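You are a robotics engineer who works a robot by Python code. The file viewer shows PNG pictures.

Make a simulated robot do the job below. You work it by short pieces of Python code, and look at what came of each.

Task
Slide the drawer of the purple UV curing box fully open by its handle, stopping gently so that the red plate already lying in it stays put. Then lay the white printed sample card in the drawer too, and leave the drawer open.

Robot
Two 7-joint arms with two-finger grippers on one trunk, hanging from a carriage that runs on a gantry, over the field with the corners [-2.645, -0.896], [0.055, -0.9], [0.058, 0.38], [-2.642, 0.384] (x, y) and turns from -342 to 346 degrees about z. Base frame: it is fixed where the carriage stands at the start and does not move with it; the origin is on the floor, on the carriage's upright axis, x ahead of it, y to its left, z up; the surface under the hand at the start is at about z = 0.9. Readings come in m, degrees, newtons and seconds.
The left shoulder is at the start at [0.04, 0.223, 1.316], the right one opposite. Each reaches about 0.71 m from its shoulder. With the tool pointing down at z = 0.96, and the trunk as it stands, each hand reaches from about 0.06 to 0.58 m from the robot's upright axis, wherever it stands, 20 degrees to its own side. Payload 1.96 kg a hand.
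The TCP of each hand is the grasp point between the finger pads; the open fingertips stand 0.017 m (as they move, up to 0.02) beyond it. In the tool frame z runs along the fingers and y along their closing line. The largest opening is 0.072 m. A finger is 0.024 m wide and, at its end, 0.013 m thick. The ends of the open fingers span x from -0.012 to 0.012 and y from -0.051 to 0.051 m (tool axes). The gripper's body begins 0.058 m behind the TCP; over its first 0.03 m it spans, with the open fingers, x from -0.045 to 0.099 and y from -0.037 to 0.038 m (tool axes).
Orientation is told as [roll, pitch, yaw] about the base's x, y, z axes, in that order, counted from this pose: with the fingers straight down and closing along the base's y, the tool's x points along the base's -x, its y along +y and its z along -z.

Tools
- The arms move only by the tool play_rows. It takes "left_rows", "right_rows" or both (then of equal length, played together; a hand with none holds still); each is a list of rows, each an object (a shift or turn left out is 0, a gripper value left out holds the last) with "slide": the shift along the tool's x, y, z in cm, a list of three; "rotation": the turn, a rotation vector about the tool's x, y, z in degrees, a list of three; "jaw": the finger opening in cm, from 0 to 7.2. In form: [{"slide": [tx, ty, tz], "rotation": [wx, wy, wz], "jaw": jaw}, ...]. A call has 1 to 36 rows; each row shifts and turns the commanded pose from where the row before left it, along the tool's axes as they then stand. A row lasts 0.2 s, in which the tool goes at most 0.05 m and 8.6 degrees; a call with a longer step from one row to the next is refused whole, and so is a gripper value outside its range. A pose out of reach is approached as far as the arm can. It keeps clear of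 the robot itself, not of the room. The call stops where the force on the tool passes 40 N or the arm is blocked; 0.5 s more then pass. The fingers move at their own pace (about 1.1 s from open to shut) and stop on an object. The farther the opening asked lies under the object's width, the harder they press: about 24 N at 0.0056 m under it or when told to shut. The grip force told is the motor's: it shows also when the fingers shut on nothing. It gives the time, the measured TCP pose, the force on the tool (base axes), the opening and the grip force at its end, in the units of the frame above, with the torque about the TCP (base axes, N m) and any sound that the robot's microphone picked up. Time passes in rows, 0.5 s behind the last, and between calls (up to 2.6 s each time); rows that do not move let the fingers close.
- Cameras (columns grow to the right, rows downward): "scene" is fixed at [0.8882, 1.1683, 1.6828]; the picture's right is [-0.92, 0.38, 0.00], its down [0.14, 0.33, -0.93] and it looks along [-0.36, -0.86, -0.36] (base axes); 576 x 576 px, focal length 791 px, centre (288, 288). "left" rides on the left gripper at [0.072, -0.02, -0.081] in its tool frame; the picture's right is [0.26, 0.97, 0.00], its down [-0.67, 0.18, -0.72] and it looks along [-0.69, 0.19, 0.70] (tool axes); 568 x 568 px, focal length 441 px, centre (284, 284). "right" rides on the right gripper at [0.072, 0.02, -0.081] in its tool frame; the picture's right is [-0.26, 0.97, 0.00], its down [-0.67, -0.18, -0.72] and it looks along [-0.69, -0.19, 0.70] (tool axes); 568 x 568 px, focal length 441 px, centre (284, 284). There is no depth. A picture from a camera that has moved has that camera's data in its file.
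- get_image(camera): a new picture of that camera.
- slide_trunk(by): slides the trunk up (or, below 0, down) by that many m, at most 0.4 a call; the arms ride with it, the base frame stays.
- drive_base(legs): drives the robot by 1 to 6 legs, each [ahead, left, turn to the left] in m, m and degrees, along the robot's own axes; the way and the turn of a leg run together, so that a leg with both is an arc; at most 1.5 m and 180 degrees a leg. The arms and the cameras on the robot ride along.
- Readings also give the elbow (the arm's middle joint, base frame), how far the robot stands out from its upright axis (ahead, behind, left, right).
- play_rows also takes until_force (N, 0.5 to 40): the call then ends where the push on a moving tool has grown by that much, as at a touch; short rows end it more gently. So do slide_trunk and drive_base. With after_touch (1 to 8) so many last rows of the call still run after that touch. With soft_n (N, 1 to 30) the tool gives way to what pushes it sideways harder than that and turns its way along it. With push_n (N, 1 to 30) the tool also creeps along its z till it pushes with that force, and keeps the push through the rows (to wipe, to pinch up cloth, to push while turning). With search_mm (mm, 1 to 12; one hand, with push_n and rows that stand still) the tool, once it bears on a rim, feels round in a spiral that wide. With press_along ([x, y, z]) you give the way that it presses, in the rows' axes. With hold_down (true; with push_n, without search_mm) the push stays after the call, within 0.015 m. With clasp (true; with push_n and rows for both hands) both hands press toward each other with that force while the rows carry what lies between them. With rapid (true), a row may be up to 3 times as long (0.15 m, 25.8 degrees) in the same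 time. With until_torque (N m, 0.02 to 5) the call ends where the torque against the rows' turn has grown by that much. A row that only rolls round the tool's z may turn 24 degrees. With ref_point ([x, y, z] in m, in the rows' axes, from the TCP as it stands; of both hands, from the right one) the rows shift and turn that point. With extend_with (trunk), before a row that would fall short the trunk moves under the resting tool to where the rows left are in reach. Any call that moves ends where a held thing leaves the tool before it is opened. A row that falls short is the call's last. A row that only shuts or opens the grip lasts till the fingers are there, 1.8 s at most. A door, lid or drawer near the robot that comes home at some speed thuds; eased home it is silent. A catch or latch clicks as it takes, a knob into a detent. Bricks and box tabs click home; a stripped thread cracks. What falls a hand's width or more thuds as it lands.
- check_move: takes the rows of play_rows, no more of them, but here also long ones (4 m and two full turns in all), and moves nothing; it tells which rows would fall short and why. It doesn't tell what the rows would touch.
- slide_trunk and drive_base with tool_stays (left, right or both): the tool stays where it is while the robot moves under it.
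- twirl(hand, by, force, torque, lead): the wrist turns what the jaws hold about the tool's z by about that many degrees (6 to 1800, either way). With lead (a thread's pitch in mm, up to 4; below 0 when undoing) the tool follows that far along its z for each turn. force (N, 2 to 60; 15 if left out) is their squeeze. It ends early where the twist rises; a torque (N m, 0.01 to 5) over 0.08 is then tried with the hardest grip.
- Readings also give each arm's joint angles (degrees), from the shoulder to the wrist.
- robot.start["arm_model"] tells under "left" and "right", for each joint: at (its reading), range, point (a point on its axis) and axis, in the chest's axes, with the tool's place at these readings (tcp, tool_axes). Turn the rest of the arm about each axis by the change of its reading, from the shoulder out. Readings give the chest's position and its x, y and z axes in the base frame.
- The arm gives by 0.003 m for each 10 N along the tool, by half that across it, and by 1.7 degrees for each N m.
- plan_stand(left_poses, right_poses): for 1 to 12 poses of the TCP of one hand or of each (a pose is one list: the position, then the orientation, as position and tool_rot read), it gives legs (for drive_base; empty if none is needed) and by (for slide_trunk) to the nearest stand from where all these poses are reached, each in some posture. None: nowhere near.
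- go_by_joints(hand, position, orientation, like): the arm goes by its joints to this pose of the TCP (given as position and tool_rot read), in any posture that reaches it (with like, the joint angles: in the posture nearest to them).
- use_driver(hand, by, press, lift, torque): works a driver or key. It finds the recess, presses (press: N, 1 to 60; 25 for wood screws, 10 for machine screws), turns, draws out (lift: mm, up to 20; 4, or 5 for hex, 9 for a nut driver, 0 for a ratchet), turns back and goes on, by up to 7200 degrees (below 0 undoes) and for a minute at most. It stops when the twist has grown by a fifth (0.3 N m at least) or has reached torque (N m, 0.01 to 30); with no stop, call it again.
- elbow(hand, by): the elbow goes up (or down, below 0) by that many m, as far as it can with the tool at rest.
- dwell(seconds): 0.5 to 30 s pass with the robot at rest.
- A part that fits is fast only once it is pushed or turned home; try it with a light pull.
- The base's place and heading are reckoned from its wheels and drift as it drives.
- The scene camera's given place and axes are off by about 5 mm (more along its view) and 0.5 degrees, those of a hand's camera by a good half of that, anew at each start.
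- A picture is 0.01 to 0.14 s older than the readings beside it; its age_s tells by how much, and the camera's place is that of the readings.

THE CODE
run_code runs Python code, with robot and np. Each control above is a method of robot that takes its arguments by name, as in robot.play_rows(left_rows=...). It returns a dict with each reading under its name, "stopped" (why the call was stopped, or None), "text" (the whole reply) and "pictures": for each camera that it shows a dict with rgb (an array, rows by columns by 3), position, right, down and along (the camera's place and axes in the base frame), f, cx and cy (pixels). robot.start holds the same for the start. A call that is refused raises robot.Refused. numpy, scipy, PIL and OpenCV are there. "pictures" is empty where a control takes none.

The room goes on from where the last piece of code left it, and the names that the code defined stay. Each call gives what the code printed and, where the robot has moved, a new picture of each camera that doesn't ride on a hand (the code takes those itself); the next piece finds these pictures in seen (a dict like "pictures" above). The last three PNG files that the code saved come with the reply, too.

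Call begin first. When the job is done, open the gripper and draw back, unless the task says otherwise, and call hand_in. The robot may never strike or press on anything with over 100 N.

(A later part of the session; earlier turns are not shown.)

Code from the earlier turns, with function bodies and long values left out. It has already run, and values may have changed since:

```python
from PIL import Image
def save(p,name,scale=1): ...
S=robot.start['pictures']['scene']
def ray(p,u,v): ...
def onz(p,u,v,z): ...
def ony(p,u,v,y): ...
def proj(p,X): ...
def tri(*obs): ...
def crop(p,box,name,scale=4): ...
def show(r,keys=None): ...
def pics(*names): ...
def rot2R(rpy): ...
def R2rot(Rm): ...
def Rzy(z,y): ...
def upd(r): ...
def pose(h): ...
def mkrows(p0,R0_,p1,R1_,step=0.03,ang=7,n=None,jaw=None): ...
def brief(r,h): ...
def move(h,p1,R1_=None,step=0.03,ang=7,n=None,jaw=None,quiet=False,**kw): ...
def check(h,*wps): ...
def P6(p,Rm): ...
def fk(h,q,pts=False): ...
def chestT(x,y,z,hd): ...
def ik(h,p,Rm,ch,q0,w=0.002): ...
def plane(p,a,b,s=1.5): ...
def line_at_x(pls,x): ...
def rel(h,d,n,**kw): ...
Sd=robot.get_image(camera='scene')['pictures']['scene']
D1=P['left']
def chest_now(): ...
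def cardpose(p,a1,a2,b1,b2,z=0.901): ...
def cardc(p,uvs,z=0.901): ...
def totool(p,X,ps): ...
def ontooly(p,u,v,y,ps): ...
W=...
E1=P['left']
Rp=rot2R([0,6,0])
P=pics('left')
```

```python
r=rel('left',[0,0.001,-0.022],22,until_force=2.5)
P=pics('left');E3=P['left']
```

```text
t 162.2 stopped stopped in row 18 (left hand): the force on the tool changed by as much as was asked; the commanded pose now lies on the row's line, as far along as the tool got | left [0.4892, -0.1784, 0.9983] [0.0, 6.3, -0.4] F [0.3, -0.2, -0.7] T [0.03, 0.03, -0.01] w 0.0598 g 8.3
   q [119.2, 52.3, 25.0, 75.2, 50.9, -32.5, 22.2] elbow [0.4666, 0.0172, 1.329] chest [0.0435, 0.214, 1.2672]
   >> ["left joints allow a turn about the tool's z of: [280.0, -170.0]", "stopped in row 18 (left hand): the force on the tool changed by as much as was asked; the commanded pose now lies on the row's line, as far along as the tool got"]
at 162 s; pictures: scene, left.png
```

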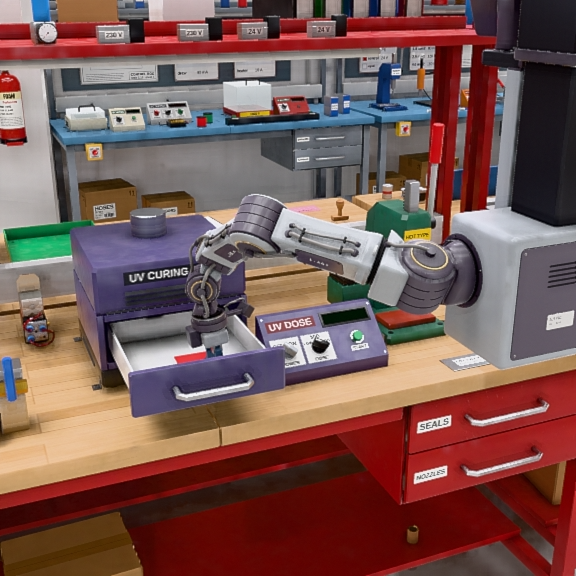

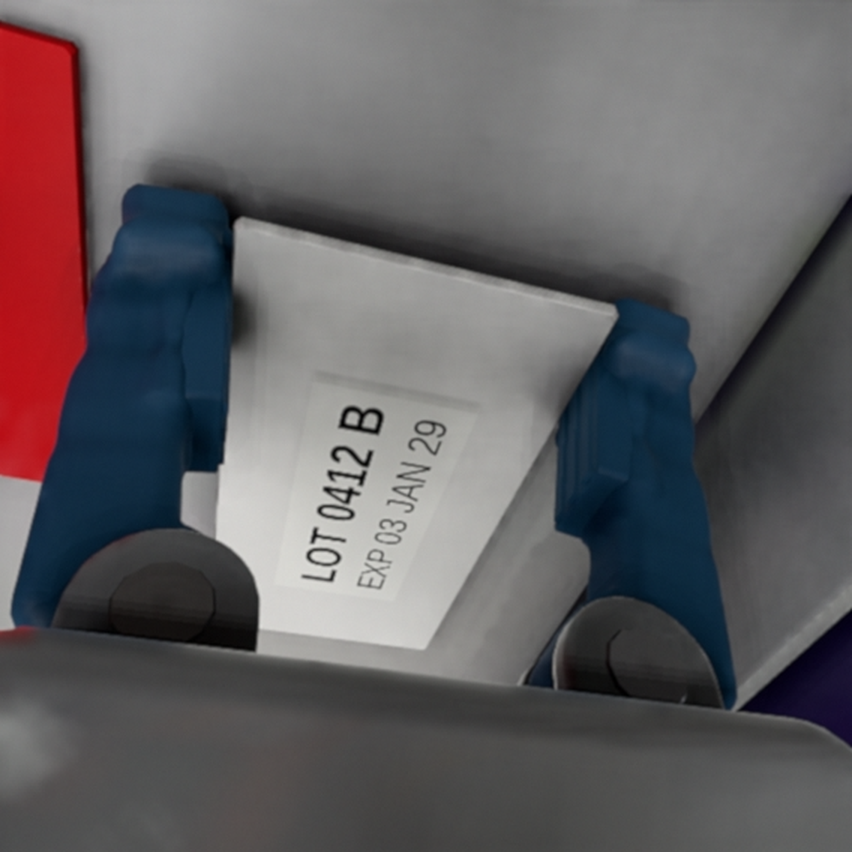

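```python
r=upd(robot.play_rows(left_rows=[{'jaw':6.1},{},{},{}]));brief(r,'left')
r=upd(robot.play_rows(left_rows=[{'jaw':6.7},{},{},{}]));brief(r,'left')
P=pics('left');E4=P['left']
```

```text
t 163.1 stopped None | left [0.4907, -0.1792, 0.9977] [0.0, 6.3, -0.4] F [0.1, 0.3, -0.4] T [-0.01, -0.03, 0.02] w 0.0605 g 0.0
   q [119.1, 52.2, 24.9, 74.9, 50.8, -32.7, 22.1] elbow [0.4666, 0.0172, 1.329] chest [0.0435, 0.214, 1.2673]
   >> ["left joints allow a turn about the tool's z of: [280.0, -170.0]"]
    left_mean force: [0.02, -0.01, 0.29]
t 164.3 stopped None | left [0.4905, -0.1791, 0.9976] [0.0, 6.3, -0.4] F [-0.3, -0.3, 0.4] T [0.01, -0.02, -0.02] w 0.0677 g 0.0
   q [119.1, 52.2, 25.0, 74.9, 50.8, -32.7, 22.1] elbow [0.4666, 0.0172, 1.329] chest [0.0435, 0.214, 1.2673]
   >> ["left joints allow a turn about the tool's z of: [280.0, -170.0]"]
    left_mean force: [-0.01, 0.27, -0.06]
at 164 s; pictures: scene, left.png
```

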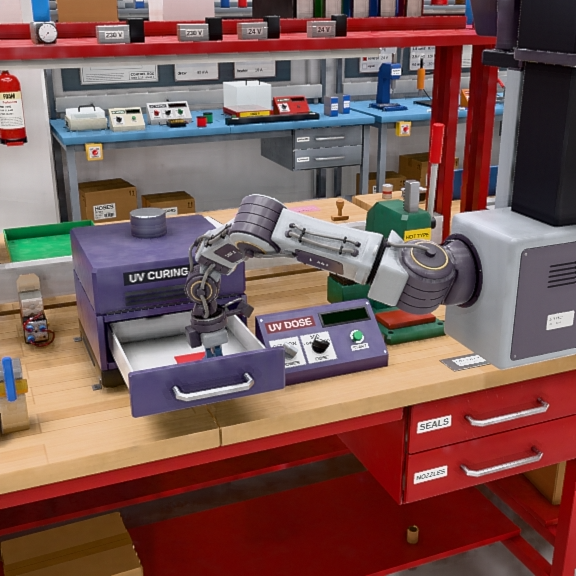

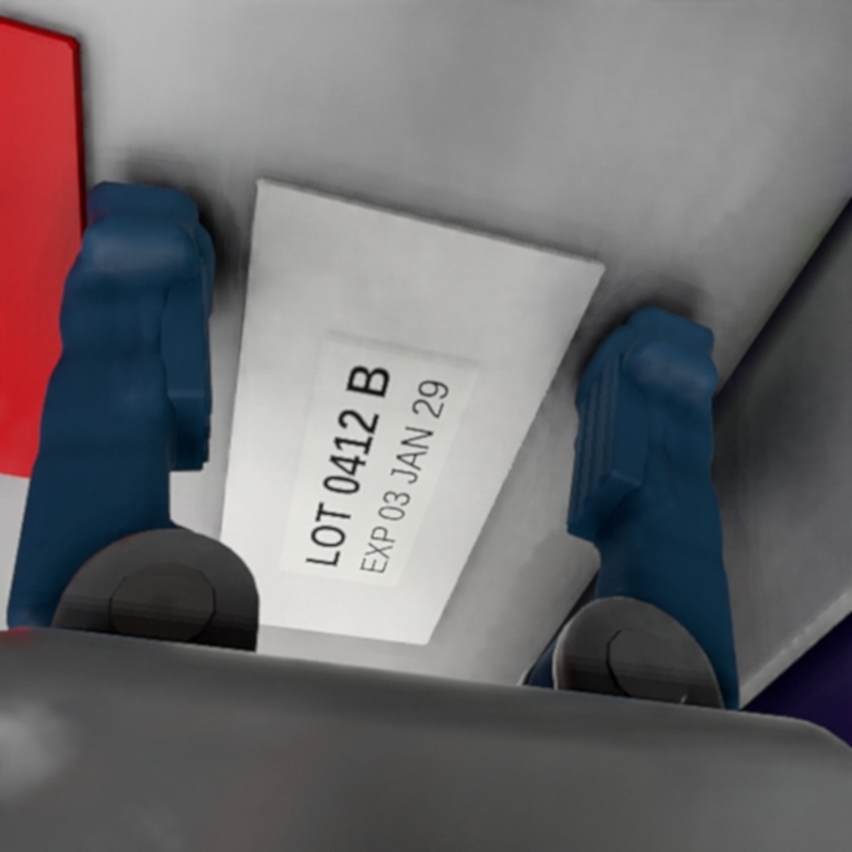

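```python
r=rel('left',[0,0,0.11],16,until_force=4)
r=move('left',[0.43,-0.19,1.15],rot2R([0,6,-15]),step=0.015,jaw=7.2)
P=pics('left');E5=P['left']
Se=robot.get_image(camera='scene')['pictures']['scene']
a=Image.fromarray(Sd['rgb']).crop((80,280,320,440)).resize((720,480),Image.BICUBIC);b=Image.fromarray(Se['rgb']).crop((80,280,320,440)).resize((720,480),Image.BICUBIC)
im=Image.new('RGB',(1440,480));im.paste(a,(0,0));im.paste(b,(720,0));im.save('cmp.png')
```

```text
t 169.2 stopped None | left [0.49, -0.1809, 1.1078] [-0.1, 6.3, -0.4] F [-0.1, 0.0, -0.9] T [0.01, 0.0, -0.01] w 0.0677 g 0.1
   q [136.7, 47.7, 20.1, 74.8, 64.7, -42.4, 16.7] elbow [0.4537, 0.0331, 1.3819] chest [0.0435, 0.214, 1.2673]
   >> ["left joints allow a turn about the tool's z of: [270.0, -160.0]"]
t 170.7 stopped None | left [0.4274, -0.1898, 1.1494] [0.1, 5.9, -14.8] F [0.6, -1.8, -0.6] T [-0.01, 0.05, -0.01] w 0.0718 g 0.1
   q [141.6, 40.2, 23.1, 81.5, 66.9, -46.1, 12.5] elbow [0.4271, 0.027, 1.4119] chest [0.0435, 0.214, 1.2673]
   >> ["left joints allow a turn about the tool's z of: [260.0, -160.0]"]
at 171 s; pictures: scene, left.png, cmp.png
```

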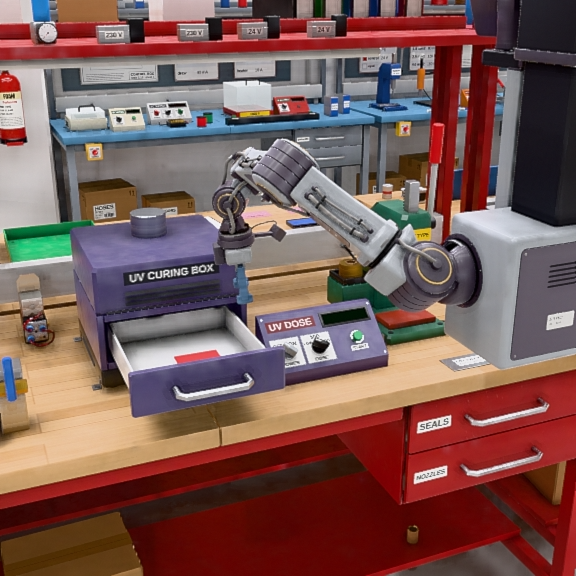

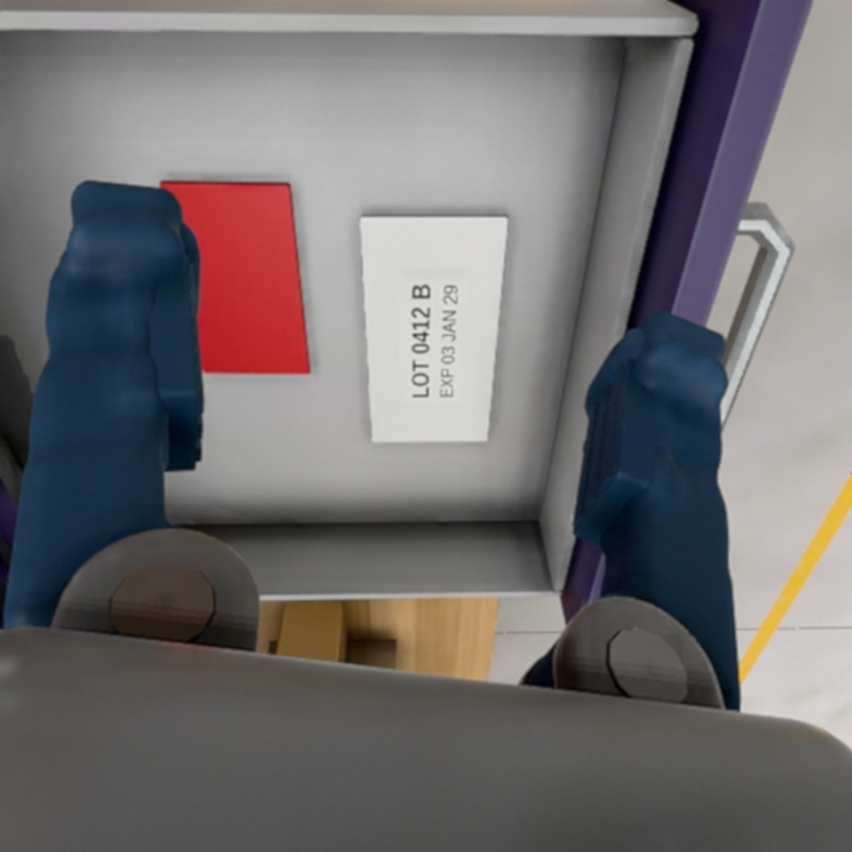

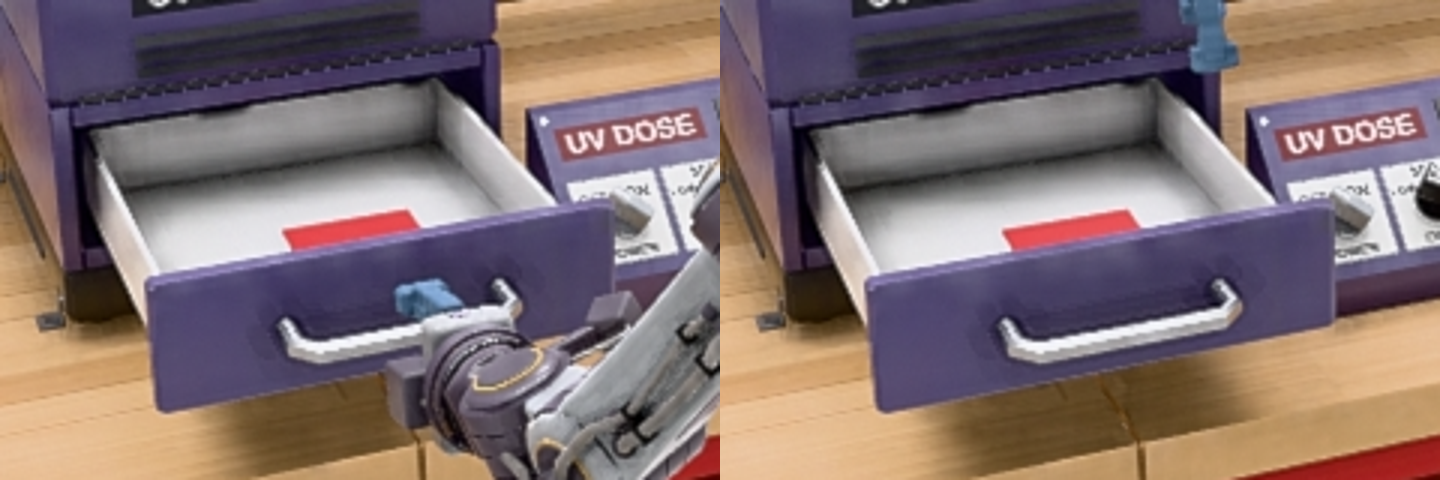

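```python
print('plate',[onz(E5,u/1.5,v/1.5,0.981) for u,v in((161,182),(290,183),(310,373))])
r=upd(robot.slide_trunk(by=0.08))
r=upd(robot.drive_base(legs=[[-0.14,0,0]]));brief(r,'left');brief(r,'right')
Sf=robot.get_image(camera='scene')['pictures']['scene']
im=Image.new('RGB',(1440,1000))
for i,s in enumerate((S,Sf)): im.paste(Image.fromarray(s['rgb']).crop((0,240,576,440)).resize((1440,500),Image.BICUBIC),(0,500*i))
im.save('cmp.png')
```

```text
plate [array([ 0.4537, -0.2861,  0.981 ]), array([ 0.4541, -0.2372,  0.981 ]), array([ 0.5434, -0.2388,  0.981 ])]
t 173.9 stopped None | left [0.4282, -0.0435, 1.2289] [0.1, 5.9, -14.7] F [0.1, 0.3, 0.0] T [0.02, 0.0, 0.01] w 0.0718 g 0.0
   q [141.2, 40.5, 24.0, 81.2, 67.8, -45.7, 12.0] elbow [0.4309, 0.172, 1.4949] chest [0.0422, 0.3593, 1.3488]
t 173.9 stopped None | right [-0.2602, 0.0621, 1.2938] [0.0, 0.0, -89.6] F [-0.4, -1.3, 0.7] T [0.0, -0.01, 0.02] w 0.0718 g 0.0
   q [169.4, -17.3, -37.2, 124.9, -33.8, -51.8, -8.1] elbow [-0.1202, 0.2487, 1.5936] chest [0.0422, 0.3593, 1.3488]
at 174 s; pictures: scene, cmp.png
```

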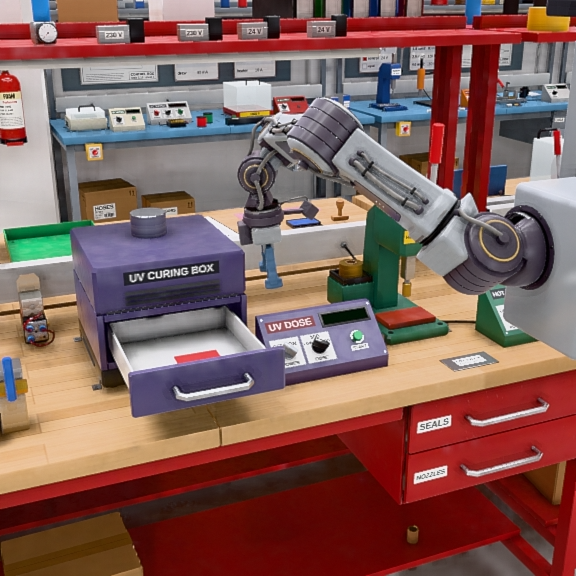

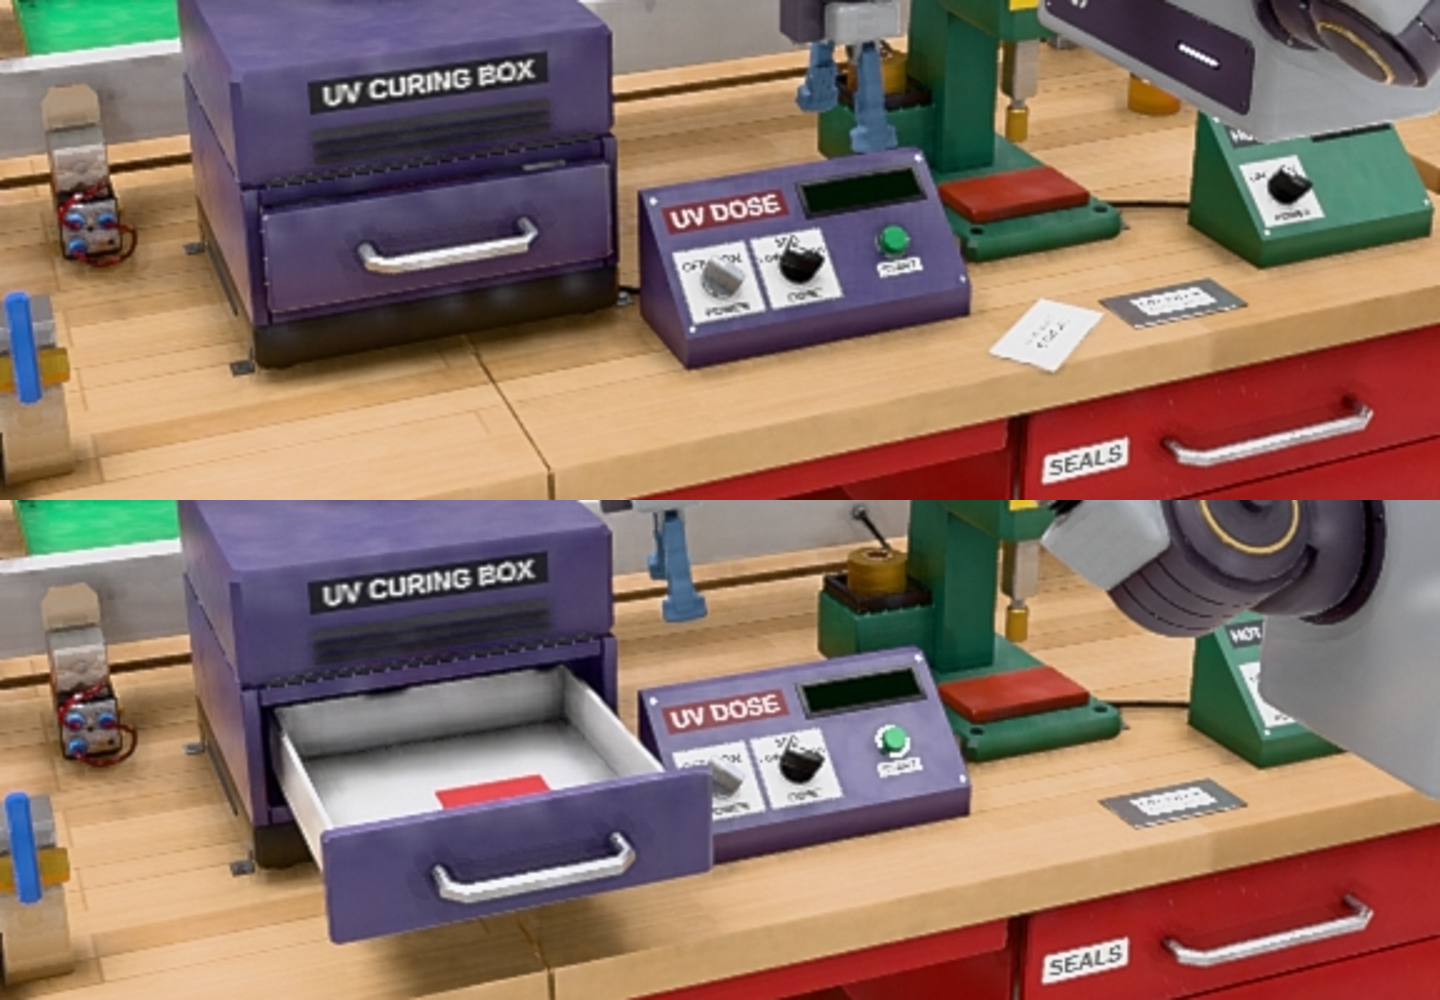

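Request:
hand_in()

```text
Handed in.
```

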